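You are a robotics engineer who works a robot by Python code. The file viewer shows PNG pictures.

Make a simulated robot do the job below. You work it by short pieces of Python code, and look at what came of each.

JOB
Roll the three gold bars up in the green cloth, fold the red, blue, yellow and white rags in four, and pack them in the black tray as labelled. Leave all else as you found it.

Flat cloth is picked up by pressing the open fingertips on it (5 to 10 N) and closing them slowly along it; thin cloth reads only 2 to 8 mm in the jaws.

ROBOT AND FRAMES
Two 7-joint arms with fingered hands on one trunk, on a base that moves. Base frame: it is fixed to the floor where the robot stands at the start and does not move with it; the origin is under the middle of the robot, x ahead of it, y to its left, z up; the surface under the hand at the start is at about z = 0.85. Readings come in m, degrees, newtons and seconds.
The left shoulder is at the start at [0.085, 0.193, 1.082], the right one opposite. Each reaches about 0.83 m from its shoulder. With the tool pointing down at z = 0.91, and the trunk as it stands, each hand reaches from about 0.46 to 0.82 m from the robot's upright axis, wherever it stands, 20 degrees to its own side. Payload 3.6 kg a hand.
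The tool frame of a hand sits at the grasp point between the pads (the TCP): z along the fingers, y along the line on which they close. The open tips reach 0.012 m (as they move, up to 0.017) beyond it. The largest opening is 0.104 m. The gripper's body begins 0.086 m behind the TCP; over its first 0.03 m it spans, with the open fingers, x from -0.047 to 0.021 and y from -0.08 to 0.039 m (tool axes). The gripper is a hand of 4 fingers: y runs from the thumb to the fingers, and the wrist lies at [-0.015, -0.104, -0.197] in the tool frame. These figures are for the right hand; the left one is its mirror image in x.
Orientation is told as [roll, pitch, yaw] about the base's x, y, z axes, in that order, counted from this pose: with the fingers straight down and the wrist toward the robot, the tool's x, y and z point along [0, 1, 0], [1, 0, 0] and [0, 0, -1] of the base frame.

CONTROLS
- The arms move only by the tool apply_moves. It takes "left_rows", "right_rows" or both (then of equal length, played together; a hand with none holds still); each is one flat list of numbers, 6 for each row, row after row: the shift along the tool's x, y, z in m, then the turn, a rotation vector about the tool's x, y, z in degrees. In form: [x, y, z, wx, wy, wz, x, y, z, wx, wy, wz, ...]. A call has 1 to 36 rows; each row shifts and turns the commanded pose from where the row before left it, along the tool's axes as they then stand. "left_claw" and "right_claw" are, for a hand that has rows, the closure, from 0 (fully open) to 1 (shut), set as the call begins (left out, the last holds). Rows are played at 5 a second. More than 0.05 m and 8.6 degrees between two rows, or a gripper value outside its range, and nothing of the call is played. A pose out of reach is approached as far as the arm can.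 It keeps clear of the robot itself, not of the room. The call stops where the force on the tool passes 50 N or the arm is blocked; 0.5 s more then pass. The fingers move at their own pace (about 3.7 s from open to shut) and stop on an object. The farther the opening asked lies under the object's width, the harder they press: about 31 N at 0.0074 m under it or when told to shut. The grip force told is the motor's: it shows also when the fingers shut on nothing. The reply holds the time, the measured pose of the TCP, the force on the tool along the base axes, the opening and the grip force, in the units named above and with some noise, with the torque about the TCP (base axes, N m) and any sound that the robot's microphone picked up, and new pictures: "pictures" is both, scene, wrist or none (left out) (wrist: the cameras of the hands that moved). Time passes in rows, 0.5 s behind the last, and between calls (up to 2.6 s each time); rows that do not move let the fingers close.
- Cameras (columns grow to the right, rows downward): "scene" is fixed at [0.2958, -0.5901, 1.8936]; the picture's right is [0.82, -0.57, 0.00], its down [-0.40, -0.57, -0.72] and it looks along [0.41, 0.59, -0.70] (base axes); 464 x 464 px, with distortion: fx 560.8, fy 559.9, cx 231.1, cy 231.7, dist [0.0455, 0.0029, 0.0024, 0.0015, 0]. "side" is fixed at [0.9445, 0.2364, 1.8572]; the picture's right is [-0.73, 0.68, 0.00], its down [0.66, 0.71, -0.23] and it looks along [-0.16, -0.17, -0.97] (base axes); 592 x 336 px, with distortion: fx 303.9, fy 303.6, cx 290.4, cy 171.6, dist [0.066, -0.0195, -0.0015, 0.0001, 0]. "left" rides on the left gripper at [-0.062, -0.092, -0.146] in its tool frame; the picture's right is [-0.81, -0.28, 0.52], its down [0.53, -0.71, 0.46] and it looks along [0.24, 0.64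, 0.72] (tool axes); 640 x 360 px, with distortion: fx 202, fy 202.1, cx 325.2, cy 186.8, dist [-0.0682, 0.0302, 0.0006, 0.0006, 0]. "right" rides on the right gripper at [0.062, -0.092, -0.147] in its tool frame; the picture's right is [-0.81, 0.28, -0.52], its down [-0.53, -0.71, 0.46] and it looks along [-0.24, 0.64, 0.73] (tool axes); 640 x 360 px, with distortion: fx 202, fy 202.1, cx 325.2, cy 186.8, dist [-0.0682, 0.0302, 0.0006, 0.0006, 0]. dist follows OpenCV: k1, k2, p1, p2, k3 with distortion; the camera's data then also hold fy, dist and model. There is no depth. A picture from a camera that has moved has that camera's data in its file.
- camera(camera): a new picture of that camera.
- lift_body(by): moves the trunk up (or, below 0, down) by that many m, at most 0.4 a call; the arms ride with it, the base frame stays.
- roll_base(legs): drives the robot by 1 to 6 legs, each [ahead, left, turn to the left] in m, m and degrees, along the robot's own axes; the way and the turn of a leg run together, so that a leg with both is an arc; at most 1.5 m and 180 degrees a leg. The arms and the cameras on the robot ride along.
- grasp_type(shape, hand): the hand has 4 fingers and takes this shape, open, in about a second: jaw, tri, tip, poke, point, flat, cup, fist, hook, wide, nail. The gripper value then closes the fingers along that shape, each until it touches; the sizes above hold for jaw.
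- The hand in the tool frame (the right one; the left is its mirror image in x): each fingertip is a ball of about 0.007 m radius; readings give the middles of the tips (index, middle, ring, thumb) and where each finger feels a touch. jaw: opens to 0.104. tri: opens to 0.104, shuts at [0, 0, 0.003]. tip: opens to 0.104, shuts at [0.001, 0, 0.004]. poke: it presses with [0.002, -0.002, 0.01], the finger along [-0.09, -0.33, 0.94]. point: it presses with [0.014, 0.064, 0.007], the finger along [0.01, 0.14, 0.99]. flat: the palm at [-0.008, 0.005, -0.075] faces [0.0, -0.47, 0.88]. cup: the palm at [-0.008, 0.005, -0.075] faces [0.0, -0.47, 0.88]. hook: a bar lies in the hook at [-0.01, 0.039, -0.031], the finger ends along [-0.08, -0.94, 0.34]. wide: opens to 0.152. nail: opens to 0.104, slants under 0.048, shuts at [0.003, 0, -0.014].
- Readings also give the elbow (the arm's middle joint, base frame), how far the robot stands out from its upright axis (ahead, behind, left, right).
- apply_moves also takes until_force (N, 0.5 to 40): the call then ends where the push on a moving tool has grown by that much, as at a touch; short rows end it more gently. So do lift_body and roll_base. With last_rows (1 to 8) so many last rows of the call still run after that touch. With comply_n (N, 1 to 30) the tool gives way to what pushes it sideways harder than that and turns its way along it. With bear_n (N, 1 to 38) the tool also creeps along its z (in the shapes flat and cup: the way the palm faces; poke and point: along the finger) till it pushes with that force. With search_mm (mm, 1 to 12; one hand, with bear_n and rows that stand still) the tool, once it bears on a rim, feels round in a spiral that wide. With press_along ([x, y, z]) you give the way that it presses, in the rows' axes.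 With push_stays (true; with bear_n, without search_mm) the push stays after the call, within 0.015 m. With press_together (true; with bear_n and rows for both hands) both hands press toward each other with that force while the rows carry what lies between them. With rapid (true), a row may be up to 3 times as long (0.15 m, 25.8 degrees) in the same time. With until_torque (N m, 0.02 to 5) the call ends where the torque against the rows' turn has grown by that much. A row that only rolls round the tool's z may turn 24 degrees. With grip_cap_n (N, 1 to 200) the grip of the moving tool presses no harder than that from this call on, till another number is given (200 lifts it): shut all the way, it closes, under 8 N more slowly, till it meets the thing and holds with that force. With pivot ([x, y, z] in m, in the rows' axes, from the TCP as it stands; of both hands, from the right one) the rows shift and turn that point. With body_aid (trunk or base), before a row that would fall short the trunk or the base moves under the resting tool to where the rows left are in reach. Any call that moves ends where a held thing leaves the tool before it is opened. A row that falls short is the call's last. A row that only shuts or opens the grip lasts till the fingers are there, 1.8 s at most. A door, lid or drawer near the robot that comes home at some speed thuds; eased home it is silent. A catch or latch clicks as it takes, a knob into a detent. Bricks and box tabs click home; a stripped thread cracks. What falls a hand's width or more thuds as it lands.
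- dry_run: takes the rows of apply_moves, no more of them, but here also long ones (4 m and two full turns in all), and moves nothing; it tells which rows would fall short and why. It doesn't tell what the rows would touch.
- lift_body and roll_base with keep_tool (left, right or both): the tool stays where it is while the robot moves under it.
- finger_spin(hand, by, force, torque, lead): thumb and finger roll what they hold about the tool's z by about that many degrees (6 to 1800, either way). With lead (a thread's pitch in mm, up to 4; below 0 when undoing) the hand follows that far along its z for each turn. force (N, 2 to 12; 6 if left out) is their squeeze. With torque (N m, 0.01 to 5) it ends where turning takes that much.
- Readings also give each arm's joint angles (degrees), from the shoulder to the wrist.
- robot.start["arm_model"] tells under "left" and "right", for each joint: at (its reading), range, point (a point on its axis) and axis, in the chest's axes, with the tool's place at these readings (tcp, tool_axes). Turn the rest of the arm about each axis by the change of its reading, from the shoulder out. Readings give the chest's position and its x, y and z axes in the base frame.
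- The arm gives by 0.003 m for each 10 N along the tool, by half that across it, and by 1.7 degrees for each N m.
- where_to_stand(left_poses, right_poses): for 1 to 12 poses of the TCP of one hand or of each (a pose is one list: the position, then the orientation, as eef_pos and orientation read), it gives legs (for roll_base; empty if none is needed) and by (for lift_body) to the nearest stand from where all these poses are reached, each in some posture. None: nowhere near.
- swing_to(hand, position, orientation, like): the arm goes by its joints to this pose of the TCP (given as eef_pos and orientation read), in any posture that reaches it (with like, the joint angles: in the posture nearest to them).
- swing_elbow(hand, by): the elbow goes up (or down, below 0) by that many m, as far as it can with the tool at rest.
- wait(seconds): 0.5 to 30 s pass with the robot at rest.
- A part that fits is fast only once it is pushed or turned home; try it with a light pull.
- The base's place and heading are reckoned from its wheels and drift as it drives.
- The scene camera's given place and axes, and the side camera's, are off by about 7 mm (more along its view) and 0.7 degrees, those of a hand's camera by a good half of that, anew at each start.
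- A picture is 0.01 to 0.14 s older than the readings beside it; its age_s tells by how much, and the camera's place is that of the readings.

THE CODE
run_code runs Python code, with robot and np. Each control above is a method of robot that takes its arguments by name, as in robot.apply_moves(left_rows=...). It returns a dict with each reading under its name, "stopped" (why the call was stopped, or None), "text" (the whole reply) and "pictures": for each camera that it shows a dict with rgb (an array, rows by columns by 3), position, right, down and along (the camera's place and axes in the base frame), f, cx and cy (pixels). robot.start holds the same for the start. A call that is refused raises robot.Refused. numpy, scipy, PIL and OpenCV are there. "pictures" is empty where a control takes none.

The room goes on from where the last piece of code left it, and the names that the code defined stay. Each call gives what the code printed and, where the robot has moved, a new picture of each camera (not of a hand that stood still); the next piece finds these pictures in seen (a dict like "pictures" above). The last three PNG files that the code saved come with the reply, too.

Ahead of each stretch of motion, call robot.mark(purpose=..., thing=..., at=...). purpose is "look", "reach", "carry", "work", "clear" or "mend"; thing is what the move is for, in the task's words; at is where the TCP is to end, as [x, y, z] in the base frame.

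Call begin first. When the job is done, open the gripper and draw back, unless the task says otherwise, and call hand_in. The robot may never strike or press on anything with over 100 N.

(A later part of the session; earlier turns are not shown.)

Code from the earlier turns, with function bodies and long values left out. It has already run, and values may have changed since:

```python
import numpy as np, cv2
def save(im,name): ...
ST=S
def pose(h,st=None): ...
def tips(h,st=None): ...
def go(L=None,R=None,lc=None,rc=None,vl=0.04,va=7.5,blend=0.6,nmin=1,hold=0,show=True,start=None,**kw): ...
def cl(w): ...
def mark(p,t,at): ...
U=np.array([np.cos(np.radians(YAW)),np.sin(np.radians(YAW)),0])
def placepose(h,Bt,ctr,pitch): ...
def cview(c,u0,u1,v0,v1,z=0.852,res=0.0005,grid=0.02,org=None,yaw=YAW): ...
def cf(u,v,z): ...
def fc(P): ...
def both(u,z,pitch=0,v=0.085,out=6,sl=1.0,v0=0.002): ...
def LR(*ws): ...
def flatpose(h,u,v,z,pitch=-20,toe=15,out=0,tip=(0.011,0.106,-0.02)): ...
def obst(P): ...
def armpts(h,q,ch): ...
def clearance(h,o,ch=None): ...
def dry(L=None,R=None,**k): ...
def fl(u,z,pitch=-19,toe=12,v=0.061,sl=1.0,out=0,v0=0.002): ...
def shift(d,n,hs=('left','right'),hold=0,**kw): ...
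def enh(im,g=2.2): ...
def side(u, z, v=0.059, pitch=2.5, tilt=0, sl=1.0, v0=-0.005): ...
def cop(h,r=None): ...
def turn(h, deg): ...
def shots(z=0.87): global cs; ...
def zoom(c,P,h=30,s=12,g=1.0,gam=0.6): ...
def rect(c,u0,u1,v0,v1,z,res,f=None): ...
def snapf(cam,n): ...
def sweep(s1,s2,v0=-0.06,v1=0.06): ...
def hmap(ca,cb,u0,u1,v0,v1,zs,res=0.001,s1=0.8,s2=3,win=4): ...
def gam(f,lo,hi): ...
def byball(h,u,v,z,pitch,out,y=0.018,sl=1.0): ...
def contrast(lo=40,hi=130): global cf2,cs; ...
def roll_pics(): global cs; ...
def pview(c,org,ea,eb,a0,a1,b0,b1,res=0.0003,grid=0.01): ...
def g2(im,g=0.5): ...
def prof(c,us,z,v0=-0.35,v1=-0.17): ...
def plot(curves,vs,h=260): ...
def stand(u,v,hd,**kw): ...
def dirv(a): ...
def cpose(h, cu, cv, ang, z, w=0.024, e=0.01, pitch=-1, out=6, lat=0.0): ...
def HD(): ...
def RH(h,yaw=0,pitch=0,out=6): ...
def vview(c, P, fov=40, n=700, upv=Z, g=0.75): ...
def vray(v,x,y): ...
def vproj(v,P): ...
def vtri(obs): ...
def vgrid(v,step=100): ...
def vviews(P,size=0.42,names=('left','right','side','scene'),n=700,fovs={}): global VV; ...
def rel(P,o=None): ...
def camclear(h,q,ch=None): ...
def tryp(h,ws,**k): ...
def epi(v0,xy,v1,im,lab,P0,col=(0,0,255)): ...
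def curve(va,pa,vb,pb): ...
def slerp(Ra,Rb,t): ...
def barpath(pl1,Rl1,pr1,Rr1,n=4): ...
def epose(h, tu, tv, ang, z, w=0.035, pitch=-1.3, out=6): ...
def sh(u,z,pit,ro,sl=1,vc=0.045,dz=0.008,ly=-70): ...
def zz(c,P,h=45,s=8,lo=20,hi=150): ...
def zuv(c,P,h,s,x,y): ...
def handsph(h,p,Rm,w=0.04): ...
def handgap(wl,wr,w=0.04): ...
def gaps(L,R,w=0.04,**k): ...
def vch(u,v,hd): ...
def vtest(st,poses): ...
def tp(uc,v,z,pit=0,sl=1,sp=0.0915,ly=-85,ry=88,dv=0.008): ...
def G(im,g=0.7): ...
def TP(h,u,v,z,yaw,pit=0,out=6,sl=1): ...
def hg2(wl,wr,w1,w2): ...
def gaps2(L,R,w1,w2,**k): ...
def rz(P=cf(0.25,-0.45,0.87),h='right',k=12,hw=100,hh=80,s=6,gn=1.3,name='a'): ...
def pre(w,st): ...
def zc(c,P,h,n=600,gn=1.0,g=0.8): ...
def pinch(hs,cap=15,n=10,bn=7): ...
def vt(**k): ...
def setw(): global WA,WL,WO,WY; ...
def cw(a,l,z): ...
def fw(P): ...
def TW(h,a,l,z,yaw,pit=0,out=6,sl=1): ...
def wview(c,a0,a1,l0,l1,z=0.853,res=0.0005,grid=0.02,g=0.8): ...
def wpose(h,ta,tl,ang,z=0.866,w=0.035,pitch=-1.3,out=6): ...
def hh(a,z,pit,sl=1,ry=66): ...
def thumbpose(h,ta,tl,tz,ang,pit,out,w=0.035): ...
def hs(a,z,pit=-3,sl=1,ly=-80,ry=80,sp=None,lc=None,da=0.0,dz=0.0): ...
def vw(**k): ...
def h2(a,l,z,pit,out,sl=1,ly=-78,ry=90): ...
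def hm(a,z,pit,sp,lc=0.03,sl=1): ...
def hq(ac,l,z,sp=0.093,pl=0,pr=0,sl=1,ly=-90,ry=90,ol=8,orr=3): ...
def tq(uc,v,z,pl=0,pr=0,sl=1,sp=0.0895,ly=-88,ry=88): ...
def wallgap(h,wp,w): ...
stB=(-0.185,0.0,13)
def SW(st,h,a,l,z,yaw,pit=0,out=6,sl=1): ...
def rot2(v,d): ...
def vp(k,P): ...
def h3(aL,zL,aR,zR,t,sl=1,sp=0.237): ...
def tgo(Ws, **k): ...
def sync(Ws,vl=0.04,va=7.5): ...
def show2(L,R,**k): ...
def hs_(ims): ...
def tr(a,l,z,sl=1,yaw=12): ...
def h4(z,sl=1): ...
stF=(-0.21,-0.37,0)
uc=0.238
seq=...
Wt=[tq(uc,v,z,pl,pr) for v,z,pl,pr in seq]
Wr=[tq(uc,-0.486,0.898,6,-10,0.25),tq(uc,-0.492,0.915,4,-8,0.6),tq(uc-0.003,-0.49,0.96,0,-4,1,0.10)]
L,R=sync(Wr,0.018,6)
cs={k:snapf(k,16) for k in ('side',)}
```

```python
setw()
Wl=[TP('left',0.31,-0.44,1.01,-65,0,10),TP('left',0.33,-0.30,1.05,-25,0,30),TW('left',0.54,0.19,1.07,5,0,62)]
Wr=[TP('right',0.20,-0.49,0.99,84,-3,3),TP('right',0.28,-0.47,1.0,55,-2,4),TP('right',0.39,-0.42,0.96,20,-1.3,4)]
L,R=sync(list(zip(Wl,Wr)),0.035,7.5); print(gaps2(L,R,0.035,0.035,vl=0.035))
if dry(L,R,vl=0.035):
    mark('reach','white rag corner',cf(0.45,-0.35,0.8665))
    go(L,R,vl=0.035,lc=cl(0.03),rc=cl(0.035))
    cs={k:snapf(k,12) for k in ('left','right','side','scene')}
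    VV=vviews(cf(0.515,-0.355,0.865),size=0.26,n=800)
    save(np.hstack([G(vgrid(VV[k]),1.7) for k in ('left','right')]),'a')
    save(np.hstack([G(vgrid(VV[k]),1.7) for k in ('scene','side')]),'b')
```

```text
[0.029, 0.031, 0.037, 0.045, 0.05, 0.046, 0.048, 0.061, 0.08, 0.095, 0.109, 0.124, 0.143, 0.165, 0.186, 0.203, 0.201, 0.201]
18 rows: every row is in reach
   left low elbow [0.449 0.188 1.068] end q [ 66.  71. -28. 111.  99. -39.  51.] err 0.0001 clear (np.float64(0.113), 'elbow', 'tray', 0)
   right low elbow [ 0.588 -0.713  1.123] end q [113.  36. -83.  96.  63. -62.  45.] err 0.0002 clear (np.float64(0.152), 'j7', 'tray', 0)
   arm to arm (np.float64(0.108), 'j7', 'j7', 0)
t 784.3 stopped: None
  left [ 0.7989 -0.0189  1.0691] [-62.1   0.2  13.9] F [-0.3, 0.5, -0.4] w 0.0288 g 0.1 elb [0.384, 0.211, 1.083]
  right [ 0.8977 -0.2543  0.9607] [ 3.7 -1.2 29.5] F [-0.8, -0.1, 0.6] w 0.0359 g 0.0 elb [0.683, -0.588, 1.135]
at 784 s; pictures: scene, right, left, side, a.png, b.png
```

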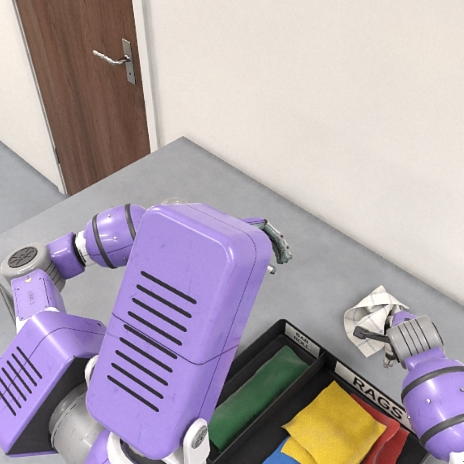

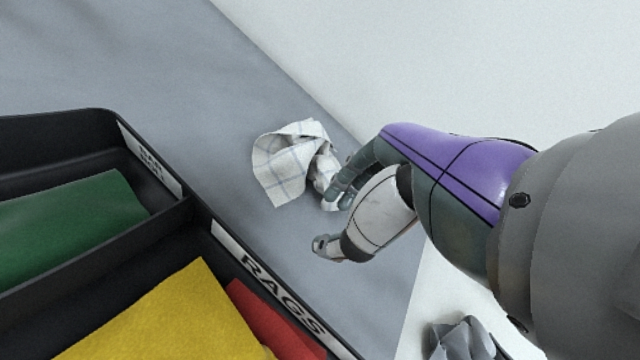

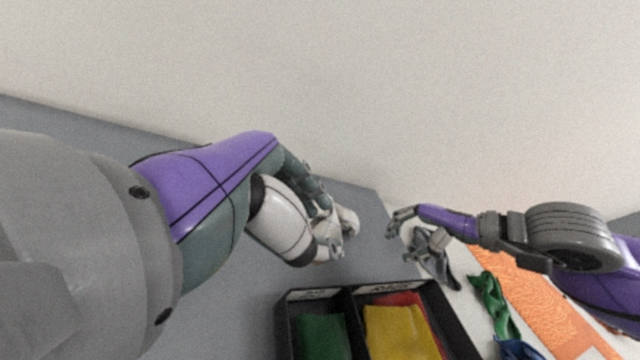

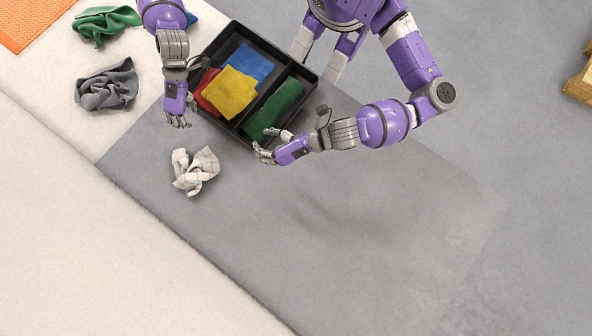

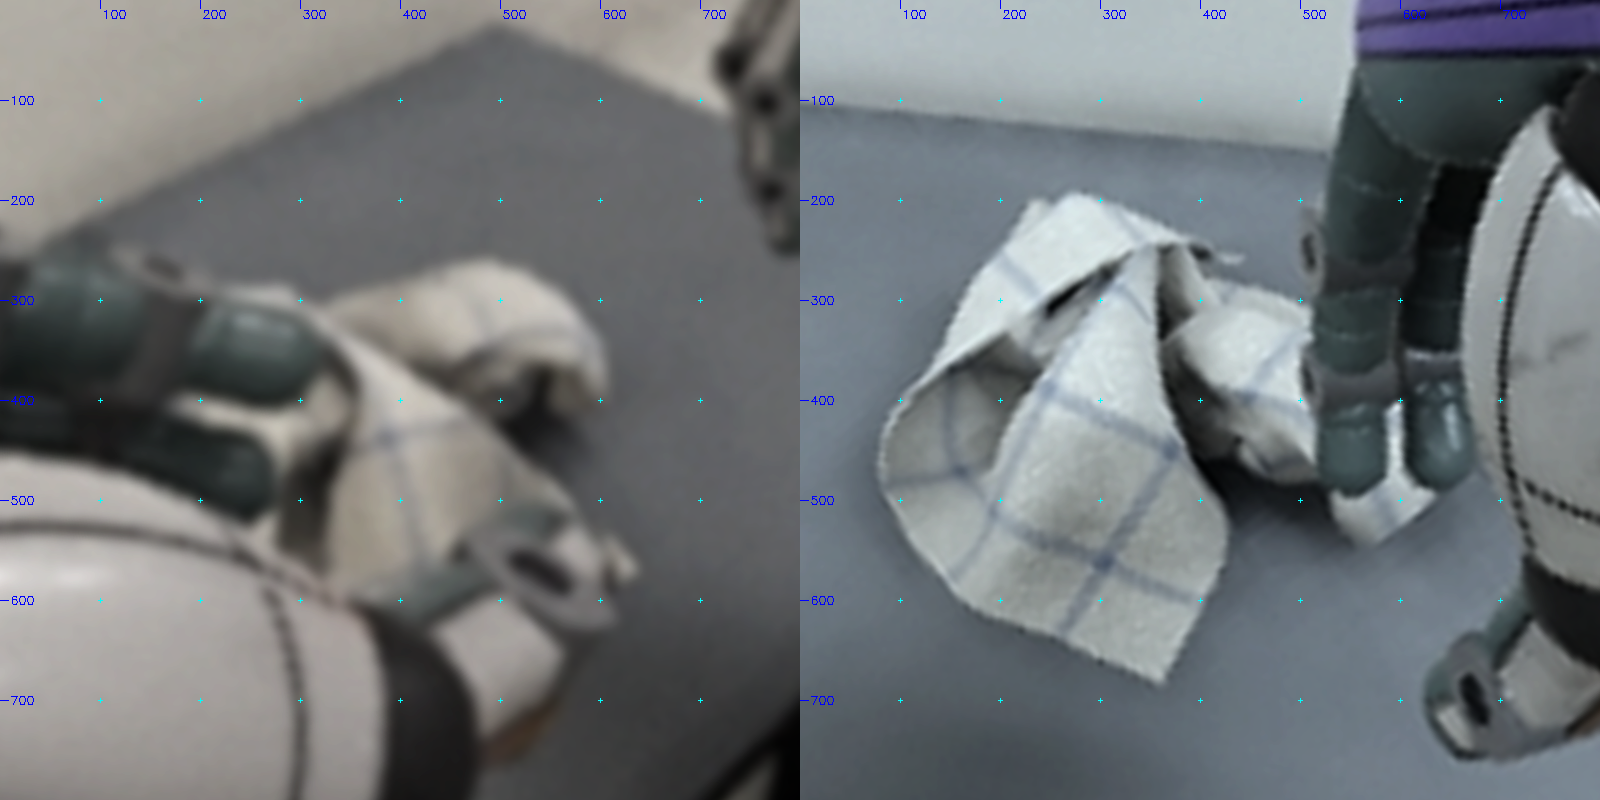

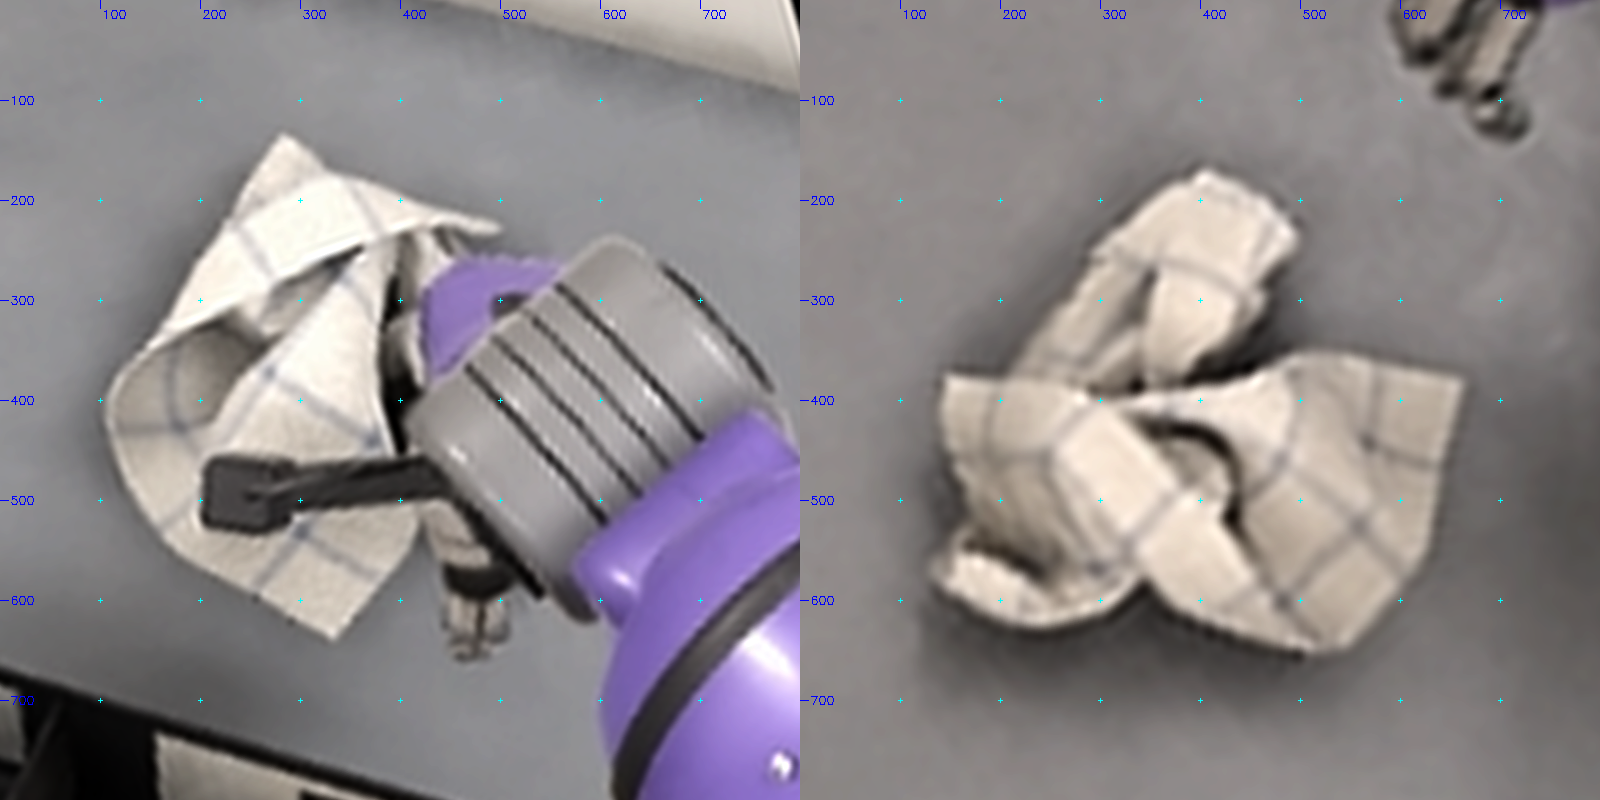

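```python
print(vt(right=(362,686),side=(665,380)),vt(right=(305,563),side=(570,443)),vt(right=(368,452),side=(482,375)),vt(right=(195,513),side=(558,523)),vt(right=(248,392),side=(482,458)),'W2',vt(right=(445,258),side=(143,375)))
im=G(cview(cs['right'],0.40,0.54,-0.41,-0.26,z=0.853,res=0.0002,grid=0.01),1.3)
pr=epose('right',0.4335,-0.3555,50,0.8665,out=4)
for t in (pr[0]+np.array(ST['right_fingertips'])@pr[1].T):
    q=fc(t); cv2.circle(im,(int((-0.26-q[1])/0.0002),int((0.54-q[0])/0.0002)),35,(255,0,0),1)
save(im,'a')
```

```text
(array([ 0.425, -0.366,  0.847]), [0.004, 0.004]) (array([ 0.457, -0.342,  0.854]), [0.0038, 0.0038]) (array([ 0.486, -0.355,  0.875]), [0.0047, 0.0047]) (array([ 0.461, -0.309,  0.865]), [0.0049, 0.0049]) (array([ 0.486, -0.32 ,  0.892]), [0.0047, 0.0047]) W2 (array([ 0.597, -0.359,  0.865]), [0.0044, 0.0044])
at 784 s; pictures: a.png
```

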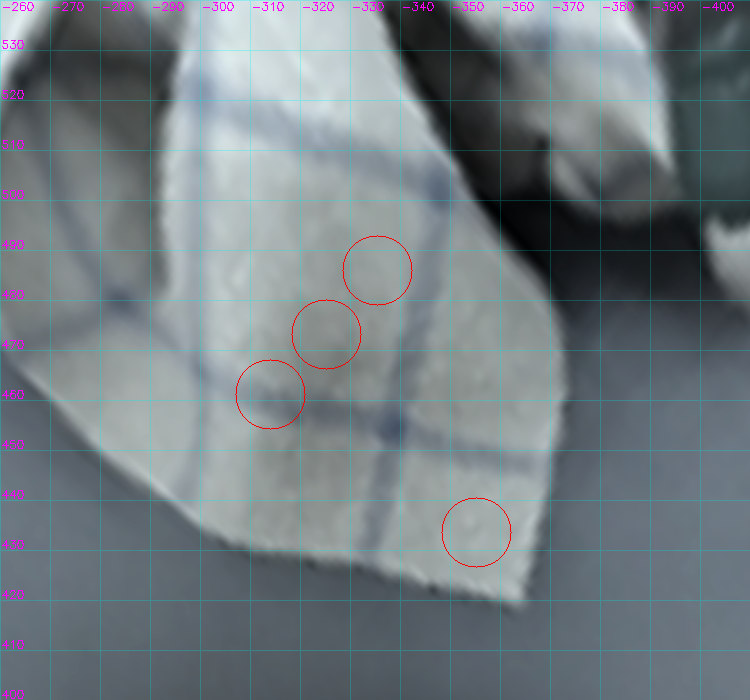

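```python
pr=epose('right',0.4305,-0.357,55,0.8665,out=4)
W=[(pr[0]+[0,0,0.045]-0.008*U,pr[1],1),(pr[0],pr[1],0.6)]
if dry(R=W,vl=0.025):
    mark('reach','white rag corner',pr[0])
    go(R=W,vl=0.025)
    c=snapf('right',4); im1=zc(c,pr[0],70,n=800,g=1.2)
    save(im1,'a'); print(fc(tips('right')))
```

```text
11 rows: every row is in reach
   right low elbow [ 0.698 -0.461  1.084] end q [104.  12. -79.  50.  92. -52. -24.] err 0.0001 clear (np.float64(0.076), 'cam', 'tray', 10)
t 786.8 stopped: None
  right [ 0.9389 -0.1633  0.8667] [ 4.  -1.7 64. ] F [-0.6, -0.1, 0.6] w 0.0359 g 0.0 elb [0.697, -0.462, 1.081]
[[ 0.455  -0.313   0.8637]
 [ 0.4679 -0.3231  0.8637]
 [ 0.4814 -0.3321  0.866 ]
 [ 0.4292 -0.357   0.8636]]
at 787 s; pictures: scene, right, side, a.png
```

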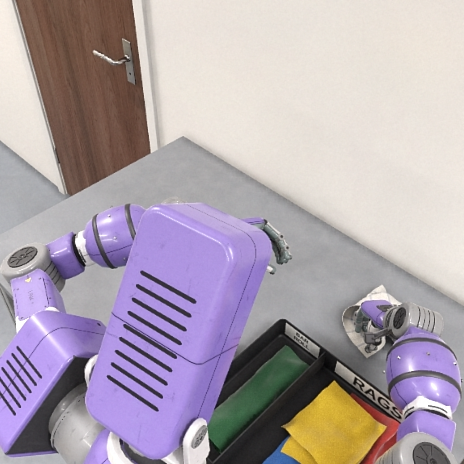

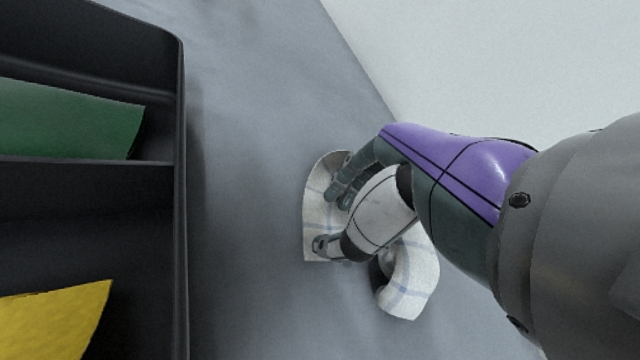

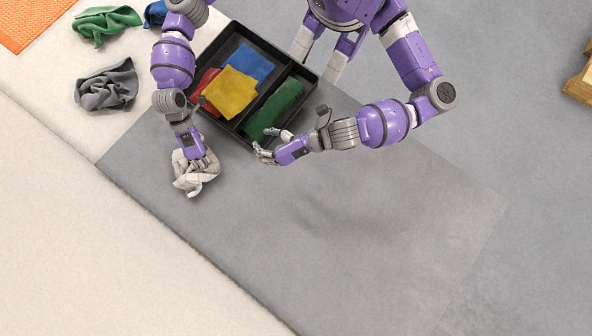

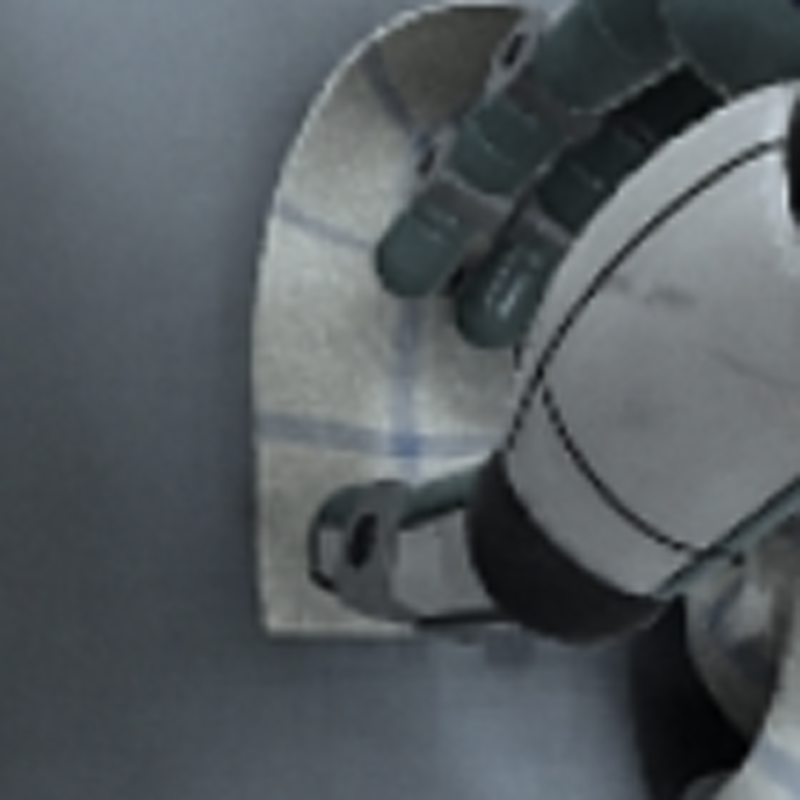

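```python
pinch(('right',))
p,Rm=pose('right')
hang=SW(stB,'right',0.60,0.03,1.39,30,-20,22)
mark('carry','white rag',hang[0])
go(R=[(p+[0,0,0.03],Rm,0.6),(p+[0,0,0.13]+0.012*U,Rm,1)],vl=0.03)
c=snapf('right',4); save(zc(c,pose('right')[0],90,n=900,g=1.1),'a')
```

```text
t 791.7 stopped: None
  right [ 0.939  -0.1621  0.8639] [ 3.9 -1.9 64. ] F [-0.3, -0.1, 6.9] w 0.0 g 14.5 elb [0.696, -0.46, 1.079]
     left_mean force : [-0.1, 0.53, -0.17]
     right_mean force : [-0.81, -0.35, 7.06]
t 793.8 stopped: None
  right [ 0.9511 -0.1597  0.9894] [ 4.  -1.6 64.1] F [-0.8, -0.1, 0.3] w 0.0 g 15.4 elb [0.706, -0.452, 1.146]
at 794 s; pictures: scene, right, side, a.png
```

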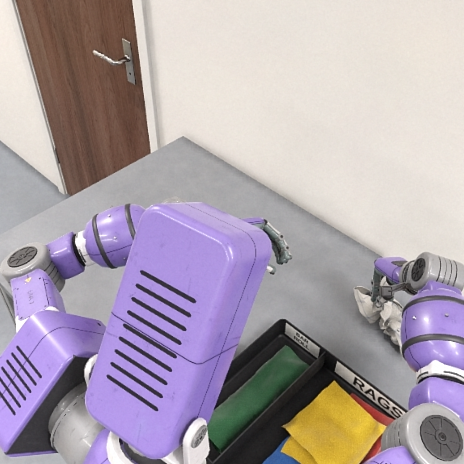

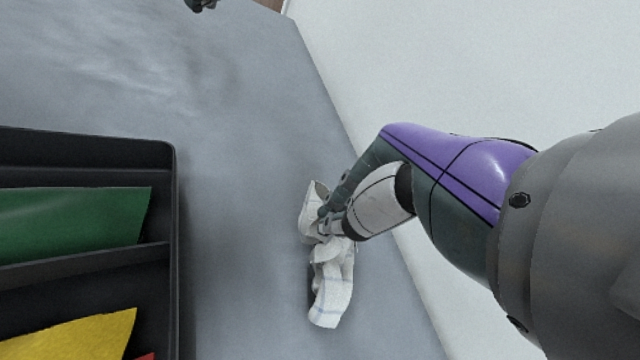

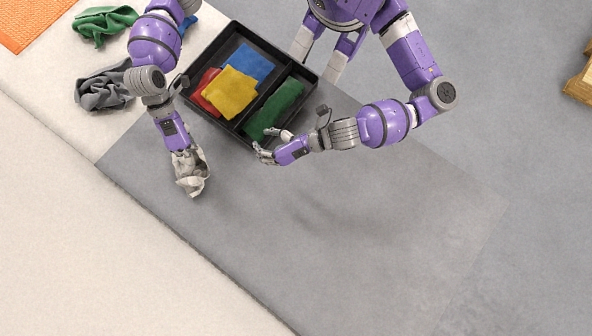

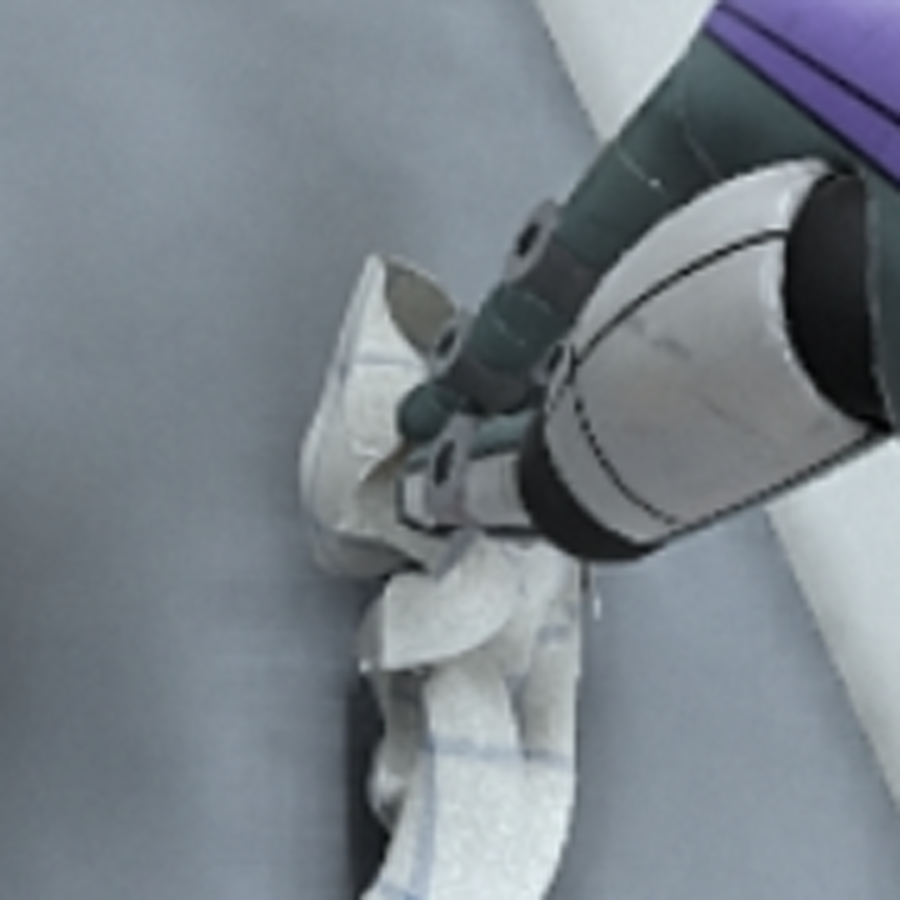

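```python
hp=pre(hang,stB); print(fc(hp[0]))
p,Rm=pose('right')
W=[(cf(0.46,-0.34,1.13),slerp(Rm,hp[1],0.45),1),(cf(0.43,-0.34,1.28),slerp(Rm,hp[1],0.85),1),hp]
if dry(R=W,vl=0.035):
    go(R=W,vl=0.035)
    cs={k:snapf(k,3) for k in ('left','right','side','scene')}
    VV=vviews(cf(0.39,-0.34,1.19),size=0.55,n=600)
    save(np.hstack([G(vgrid(VV[k]),1.3) for k in ('left','scene','side')]),'a')
```

```text
[ 0.3875 -0.3318  1.39  ]
15 rows: every row is in reach
   right low elbow [ 0.706 -0.452  1.147] end q [147.  14. -62.  50.  98. -73.  19.] err 0.0002 clear (np.float64(0.179), 'elbow', 'tray', 0)
t 797.5 stopped: None
  right [ 0.8811 -0.1679  1.3906] [ 21.9 -20.2  38.9] F [-0.6, 0.0, 0.1] w 0.0 g 14.8 elb [0.662, -0.48, 1.319]
at 799 s; pictures: scene, right, side, a.png
```

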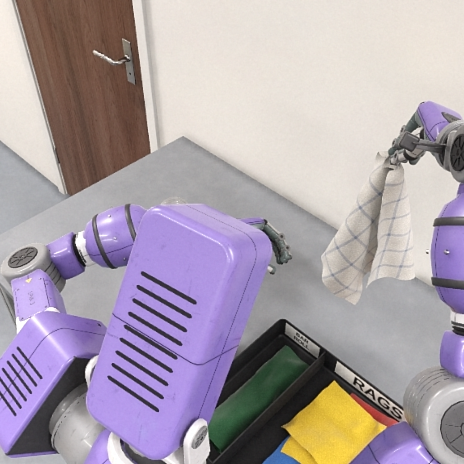

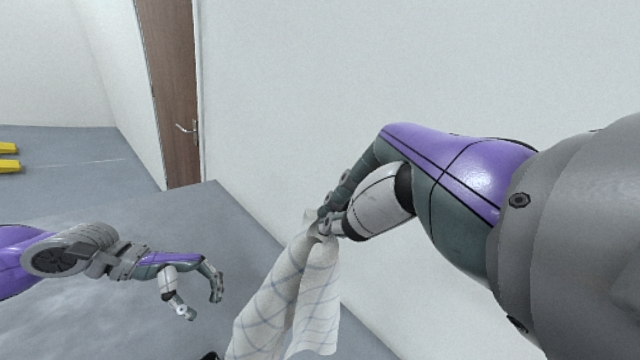

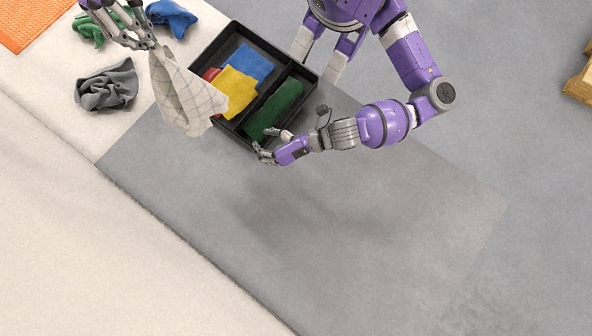

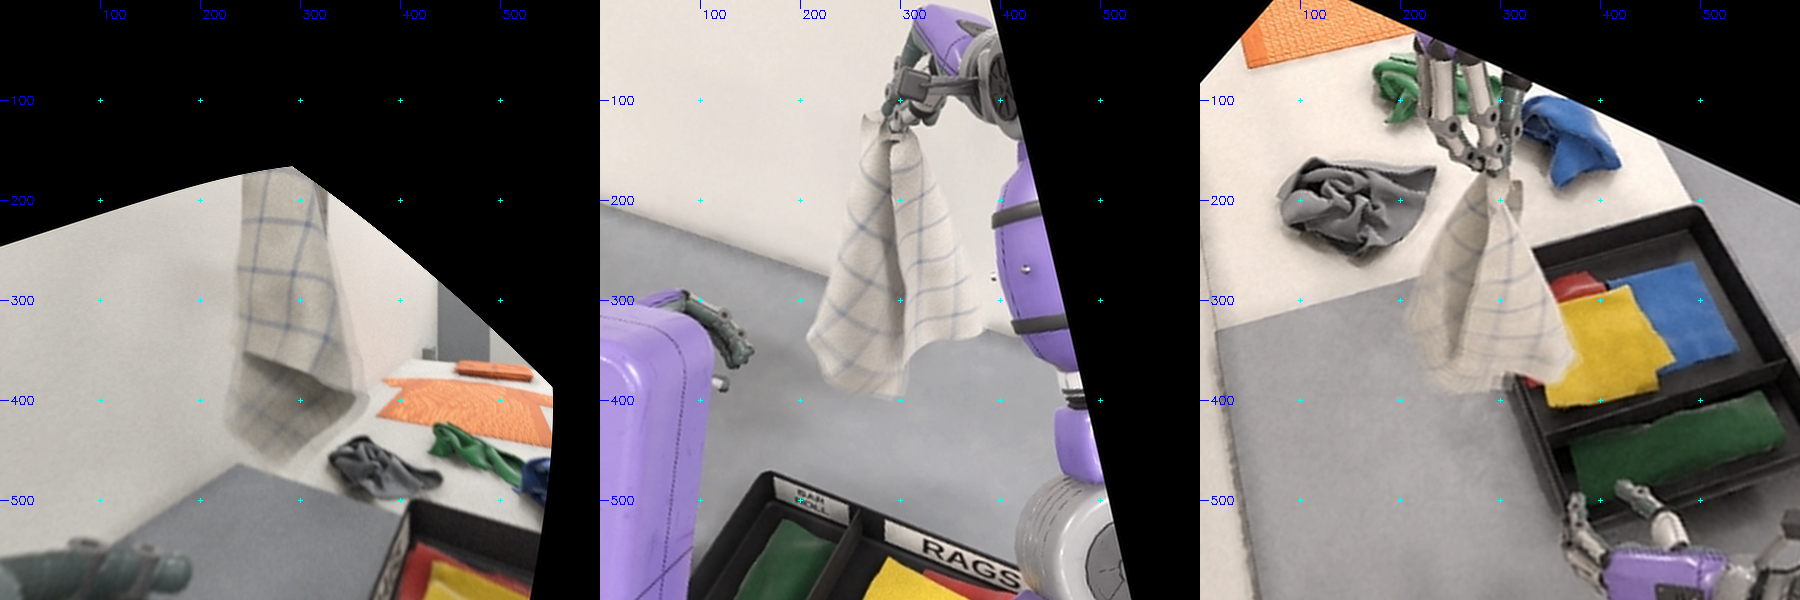

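```python
for i in range(8): snapf('side',3)
cs={k:snapf(k,6) for k in ('left','right','side','scene')}
VV=vviews(cf(0.39,-0.33,1.2),size=0.42,n=700)
save(np.vstack([np.hstack([G(vgrid(VV[k]),1.5) for k in ('left','right')]),np.hstack([G(vgrid(VV[k]),1.5) for k in ('scene','side')])]),'b')
print({k:fw(cs[k]['position']).round(3) for k in cs},fw(pose('right')[0]))
```

```text
{'left': array([0.441, 0.28 , 1.192]), 'right': array([ 0.474, -0.038,  1.503]), 'side': array([0.723, 0.424, 1.851]), 'scene': array([-0.04 , -0.297,  1.896])} [0.5999 0.0302 1.3906]
at 802 s; pictures: b.png
```

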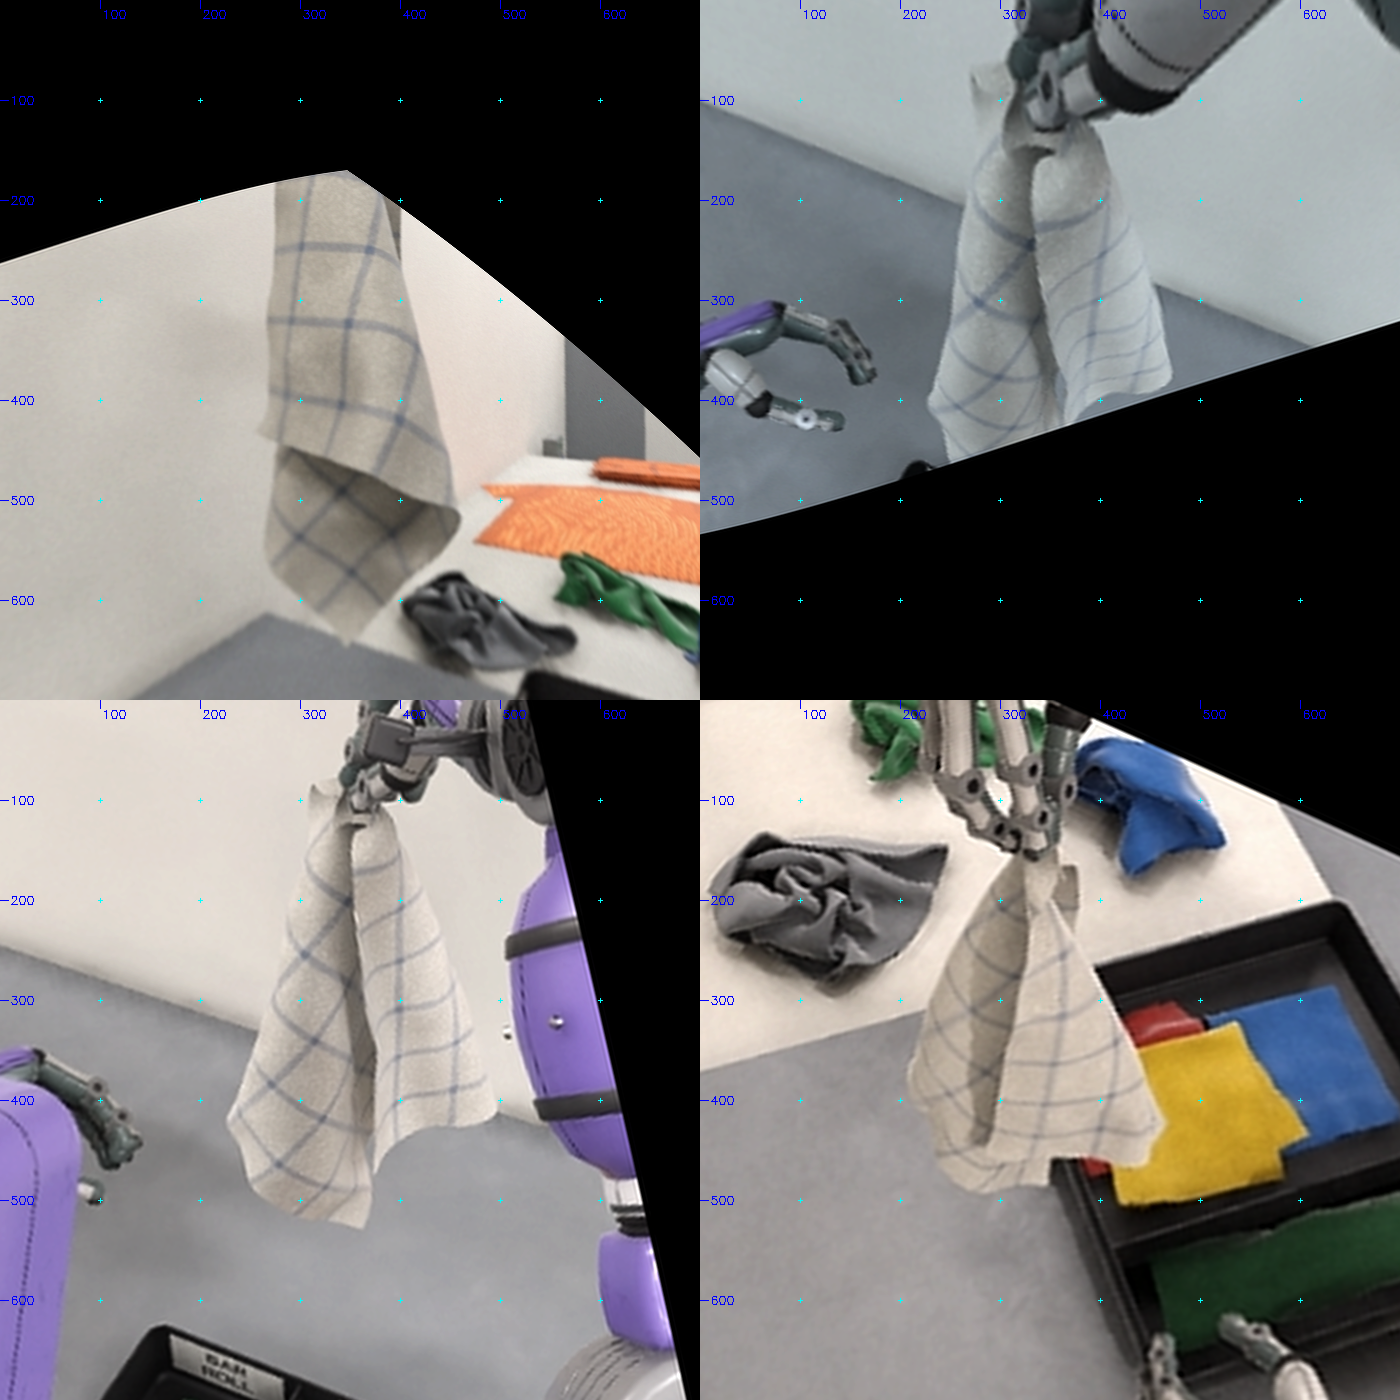

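```python
print('W2',vw(left=(258,432),side=(277,460)))
print('W2 hem pts',vw(left=(300,398),side=(318,438)),vw(left=(268,320),side=(297,385)))
print('left fold',vw(left=(458,515),side=(462,440)),vw(left=(458,515),scene=(228,428)))
print('bottom',vw(left=(347,645),scene=(363,527)),vw(left=(347,645),side=(348,487)))
print('W4',vw(right=(365,432),scene=(372,478)))
print('right fold',vw(right=(468,380),scene=(495,410)))
print('far lobe',vw(left=(265,560),side=(250,480)))
print([fw(t).round(3) for t in tips('right')])
VV2=VV
save(hs_([zc(cs['right'],pose('right')[0],35,n=700,g=1.2),zc(cs['scene'],pose('right')[0],28,n=700,g=1.4),zc(cs['side'],pose('right')[0],22,n=500,g=1.4)]),'a')
```

```text
W2 (array([0.656, 0.06 , 1.148]), [0.0046, 0.0046])
W2 hem pts (array([0.627, 0.061, 1.169]), [0.0083, 0.0083]) (array([0.643, 0.058, 1.219]), [0.0013, 0.0013])
left fold (array([0.531, 0.065, 1.119]), [0.0084, 0.0084]) (array([0.532, 0.085, 1.143]), [0.0212, 0.0212])
bottom (array([0.611, 0.027, 1.024]), [0.0036, 0.0036]) (array([0.604, 0.035, 1.026]), [0.0018, 0.0018])
W4 (array([0.588, 0.01 , 1.11 ]), [0.0012, 0.0012])
right fold (array([ 0.652, -0.041,  1.135]), [0.0041, 0.0041])
far lobe (array([0.673, 0.028, 1.059]), [0.0004, 0.0004])
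[array([0.6  , 0.039, 1.389]), array([0.61 , 0.027, 1.384]), array([0.615, 0.01 , 1.381]), array([0.594, 0.028, 1.384])]
at 802 s; pictures: a.png
```

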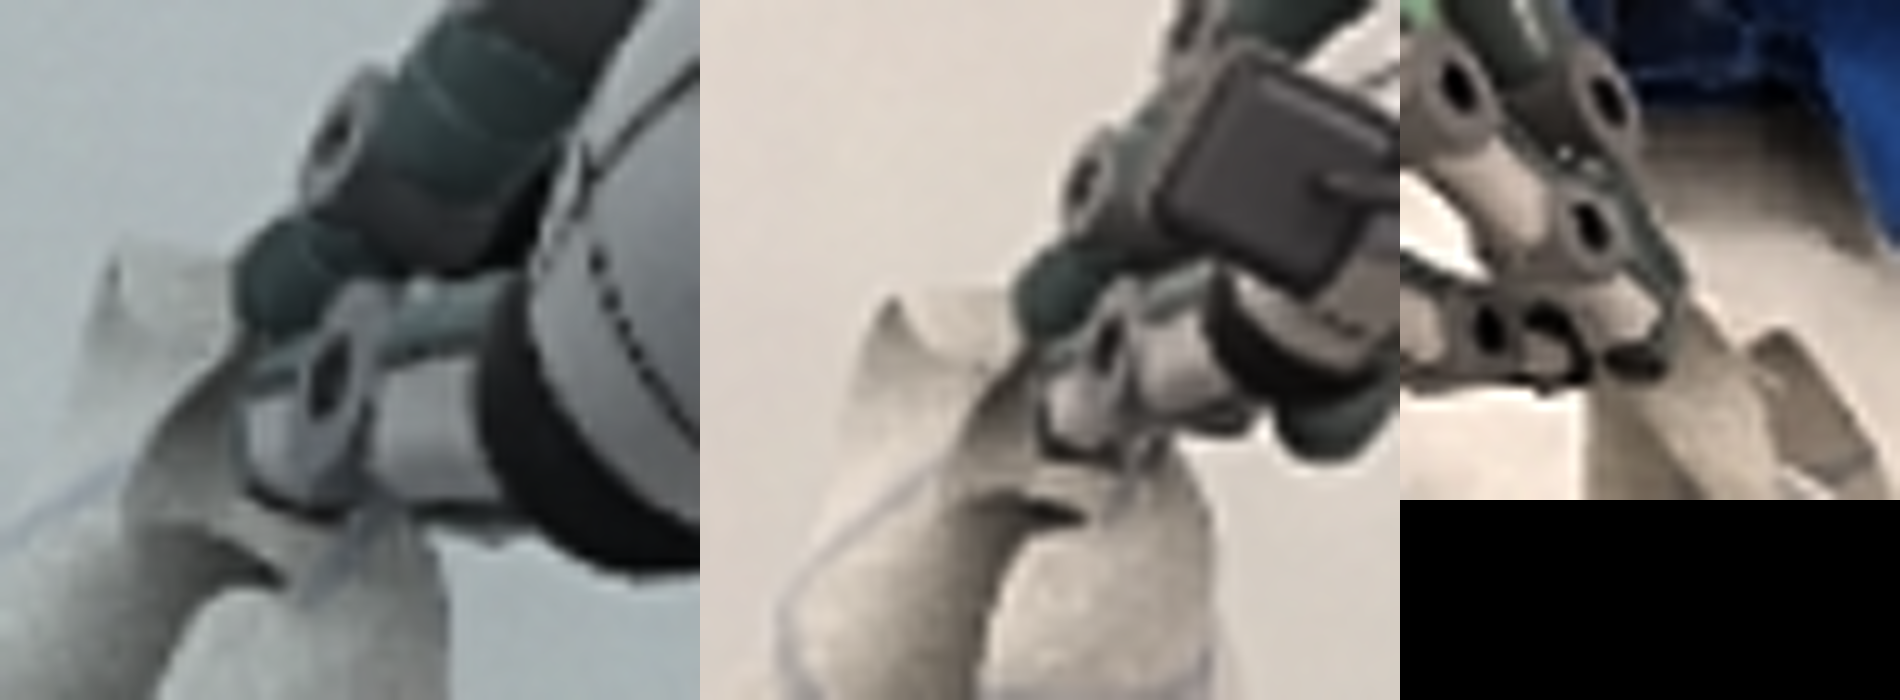

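```python
for (ra,rl,rz_,D,psi) in ((0.52,0.0,1.37,52,-38),(0.52,0.0,1.37,60,-30),(0.50,0.0,1.37,68,-22)):
    wr=TW('right',ra,rl,rz_,30+D,-20,22)
    off=rot2(np.array([0.628-0.60,0.06-0.03]),D)
    wl=TW('left',ra+off[0],rl+off[1],rz_-0.229,psi,0,78)
    wl0=(wl[0]-wl[1][:,2]*0.09,wl[1],1)
    print(ra,rl,rz_,D,psi,fw(wl[0]),fw(wl0[0]))
    dry(R=[wr]); dry(L=[wl0,wl]); print(vtest(stF,{'right':[wr],'left':[wl0,wl]}))
```

```text
0.52 0.0 1.37 52 -38 [0.5136 0.0405 1.141 ] [0.5678 0.1099 1.1597]
10 rows: right hand would fall short: row 8 (row 8: the arm is stretched; short by 0.008 m and 6.0 degrees; the last pose is in reach with the trunk moved by 0.05 m; with body_aid the robot looks for a place from which the rows are in reach)
   right low elbow [ 0.667 -0.473  1.311] end q [ 151.   -0.  -45.    6.  117. -111.  -36.] err 0.0126 clear (np.float64(0.29), 'wrist', 'wall', 9)
12 rows: every row is in reach
   left low elbow [0.546 0.111 1.04 ] end q [ 87.  35. -34.  85. 124. -72.  28.] err 0.0 clear (np.float64(0.133), 'elbow', 'table', 11)
{'right': ('err 0.010/1', 'cam', np.float64(-0.004), (np.float64(0.286), 'wrist', 'wall', 0), array([ 151.,   -1.,  -47.,    6.,  118., -110.,  -35.])), 'left': ('err 0.000/0', 'cam', np.float64(0.069), (np.float64(0.135), 'elbow', 'table', 1), array([ 87.,  37., -34.,  84., 126., -73.,  27.]))}
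0.52 0.0 1.37 60 -30 [0.508  0.0392 1.141 ] [0.552  0.1155 1.1597]
11 rows: right hand would fall short: row 7, 8, 9, 10 (row 7: the arm is stretched; short by 0.01 m and 8.0 degrees; no clear posture reaches the last pose from here; it does with the base 0.1 m ahead and 0.0 to the left; it does with the tool turned by [22.0, -14.0, -15.0] degrees about the base axes; with body_aid the robot looks for a place from which the rows are in reach)
   right low elbow [ 0.666 -0.475  1.314] end q [ 150.   -1.  -42.    5.  117. -113.  -40.] err 0.0242 clear (np.float64(0.285), 'wrist', 'wall', 10)
11 rows: every row is in reach
   left low elbow [0.52  0.132 1.033] end q [ 83.  41. -33.  95. 120. -61.  35.] err 0.0 clear (np.float64(0.126), 'elbow', 'table', 10)
{'right': ('err 0.024/3', 'cam', np.float64(-0.01), (np.float64(0.282), 'wrist', 'wall', 0), array([ 150.,   -1.,  -44.,    6.,  119., -113.,  -39.])), 'left': ('err 0.000/0', 'cam', np.float64(0.082), (np.float64(0.129), 'elbow', 'table', 1), array([ 83.,  42., -34.,  95., 122., -62.,  34.]))}
0.5 0.0 1.37 68 -22 [0.4827 0.0372 1.141 ] [0.5157 0.1188 1.1597]
13 rows: right hand would fall short: row 8, 9, 10, 11 (row 8: the arm is stretched; short by 0.008 m and 6.0 degrees; no clear posture reaches the last pose from here; it does with the base 0.1 m ahead and 0.0 to the left; it does with the tool turned by [24.0, -11.0, -15.0] degrees about the base axes; with body_aid the robot looks for a place from which the rows are in reach)
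   right low elbow [ 0.666 -0.471  1.314] end q [ 150.   -2.  -47.    5.  126. -113.  -42.] err 0.0196 clear (np.float64(0.285), 'wrist', 'wall', 11)
10 rows: every row is in reach
   left low elbow [0.481 0.16  1.035] end q [ 78.  49. -34. 110. 114. -49.  46.] err 0.0 clear (np.float64(0.128), 'elbow', 'table', 9)
{'right': ('err 0.017/7', 'cam', np.float64(-0.012), (np.float64(0.282), 'wrist', 'wall', 0), array([ 150.,   -2.,  -50.,    7.,  129., -113.,  -40.])), 'left': ('err 0.000/0', 'cam', np.float64(0.094), (np.float64(0.132), 'elbow', 'table', 1), array([ 78.,  50., -33., 110., 116., -49.,  44.]))}
at 802 s; pictures: scene, side
```

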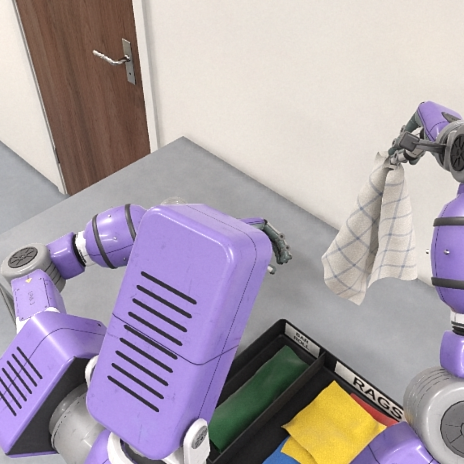

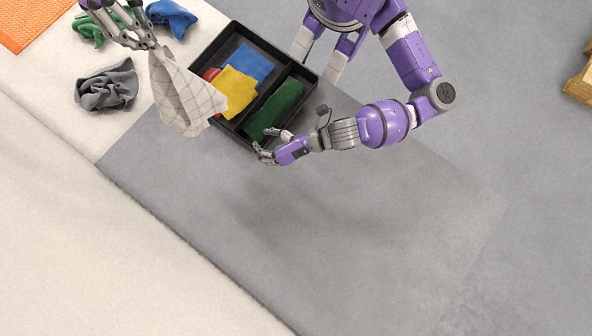

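```python
for (ra,rl,rz_,D,psi,out) in ((0.48,0.0,1.335,52,-38,16),(0.49,0.02,1.33,50,-40,14)):
    wr=TW('right',ra,rl,rz_,30+D,-20,out)
    off=rot2(np.array([0.628-0.60,0.06-0.03]),D)
    wl=TW('left',ra+off[0],rl+off[1],rz_-0.229,psi,0,78)
    wl0=(wl[0]-wl[1][:,2]*0.09,wl[1],1)
    print(ra,rl,rz_,D,psi,fw(wl[0]),fw(wl0[0]))
    dry(L=[wl0],R=[wr]); dry(L=[wl0,wl]); print(vtest(stF,{'right':[wr],'left':[wl0,wl]}))
```

```text
0.48 0.0 1.335 52 -38 [0.4736 0.0405 1.106 ] [0.5278 0.1099 1.1247]
10 rows: every row is in reach
   left low elbow [0.502 0.15  1.042] end q [ 87.  39. -32.  75. 129. -81.  20.] err 0.0 clear (np.float64(0.135), 'elbow', 'table', 6)
   right low elbow [ 0.688 -0.504  1.262] end q [135.  18. -47.  58. 123. -95. -16.] err 0.0 clear (np.float64(0.261), 'upper', 'tray', 9)
   arm to arm (np.float64(0.386), 'cam', 'j7', 9)
12 rows: every row is in reach
   left low elbow [0.509 0.13  1.015] end q [ 78.  41. -33.  96. 125. -66.  28.] err 0.0 clear (np.float64(0.108), 'elbow', 'table', 11)
{'right': ('err 0.000/0', 'cam', np.float64(0.033), (np.float64(0.263), 'upper', 'tray', 0), array([135.,  18., -48.,  59., 123., -93., -15.])), 'left': ('err 0.000/0', 'cam', np.float64(0.074), (np.float64(0.112), 'elbow', 'table', 1), array([ 78.,  42., -33.,  96., 127., -67.,  26.]))}
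0.49 0.02 1.33 50 -40 [0.485  0.0607 1.101 ] [0.5416 0.1282 1.1197]
10 rows: every row is in reach
   left low elbow [0.487 0.161 1.045] end q [ 90.  37. -32.  65. 129. -88.  15.] err 0.0 clear (np.float64(0.138), 'elbow', 'table', 5)
   right low elbow [ 0.688 -0.497  1.262] end q [135.  17. -49.  59. 120. -91. -16.] err 0.0002 clear (np.float64(0.261), 'upper', 'tray', 9)
   arm to arm (np.float64(0.387), 'cam', 'j7', 9)
12 rows: every row is in reach
   left low elbow [0.514 0.127 1.018] end q [ 79.  40. -33.  90. 127. -72.  23.] err 0.0001 clear (np.float64(0.111), 'elbow', 'table', 11)
{'right': ('err 0.000/0', 'cam', np.float64(0.036), (np.float64(0.263), 'upper', 'tray', 0), array([135.,  17., -49.,  60., 120., -89., -14.])), 'left': ('err 0.000/0', 'cam', np.float64(0.066), (np.float64(0.114), 'elbow', 'table', 1), array([ 79.,  41., -33.,  89., 129., -73.,  22.]))}
at 802 s; pictures: scene, side
```

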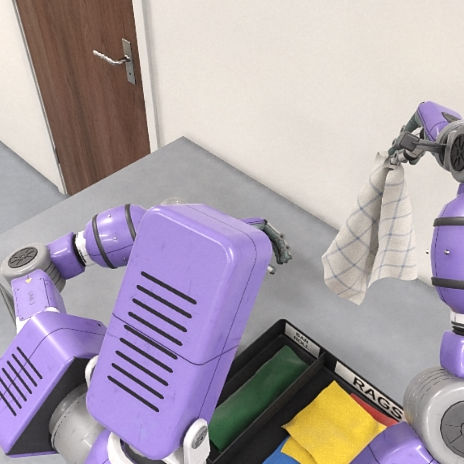

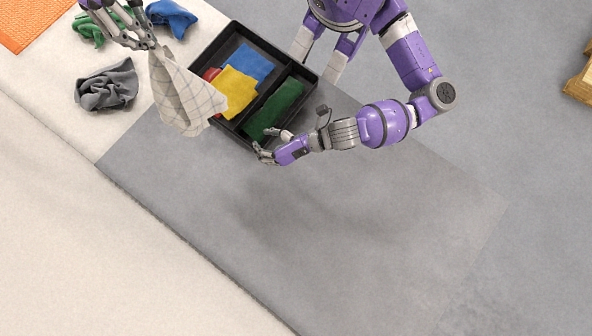

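```python
wr=TW('right',0.48,0.0,1.335,82,-20,16)
wl=TW('left',0.4736,0.0405,1.106,-38,0,78); wl0=(wl[0]-wl[1][:,2]*0.10,wl[1],1)
Ws=[(TW('left',0.555,0.17,1.11,-20,0,72),TW('right',0.53,0.008,1.355,58,-20,19)),(wl0,wr)]
L,R=sync(Ws,0.02,4)
mark('reach','white rag corner',wl0[0])
go(L,R,vl=0.02,va=4)
for i in range(8): snapf('side',3)
```

```text
t 805.5 stopped: None
  left [ 0.802  -0.0919  1.1265] [-77.8  -0.1 -29.3] F [0.0, 0.2, -0.5] w 0.0288 g 0.0 elb [0.537, 0.123, 1.049]
  right [ 0.7676 -0.2158  1.3348] [ 16.5 -20.1  90.6] F [-0.7, -0.1, 0.3] w 0.0 g 14.8 elb [0.688, -0.504, 1.261]
at 809 s; pictures: scene, right, left, side
```

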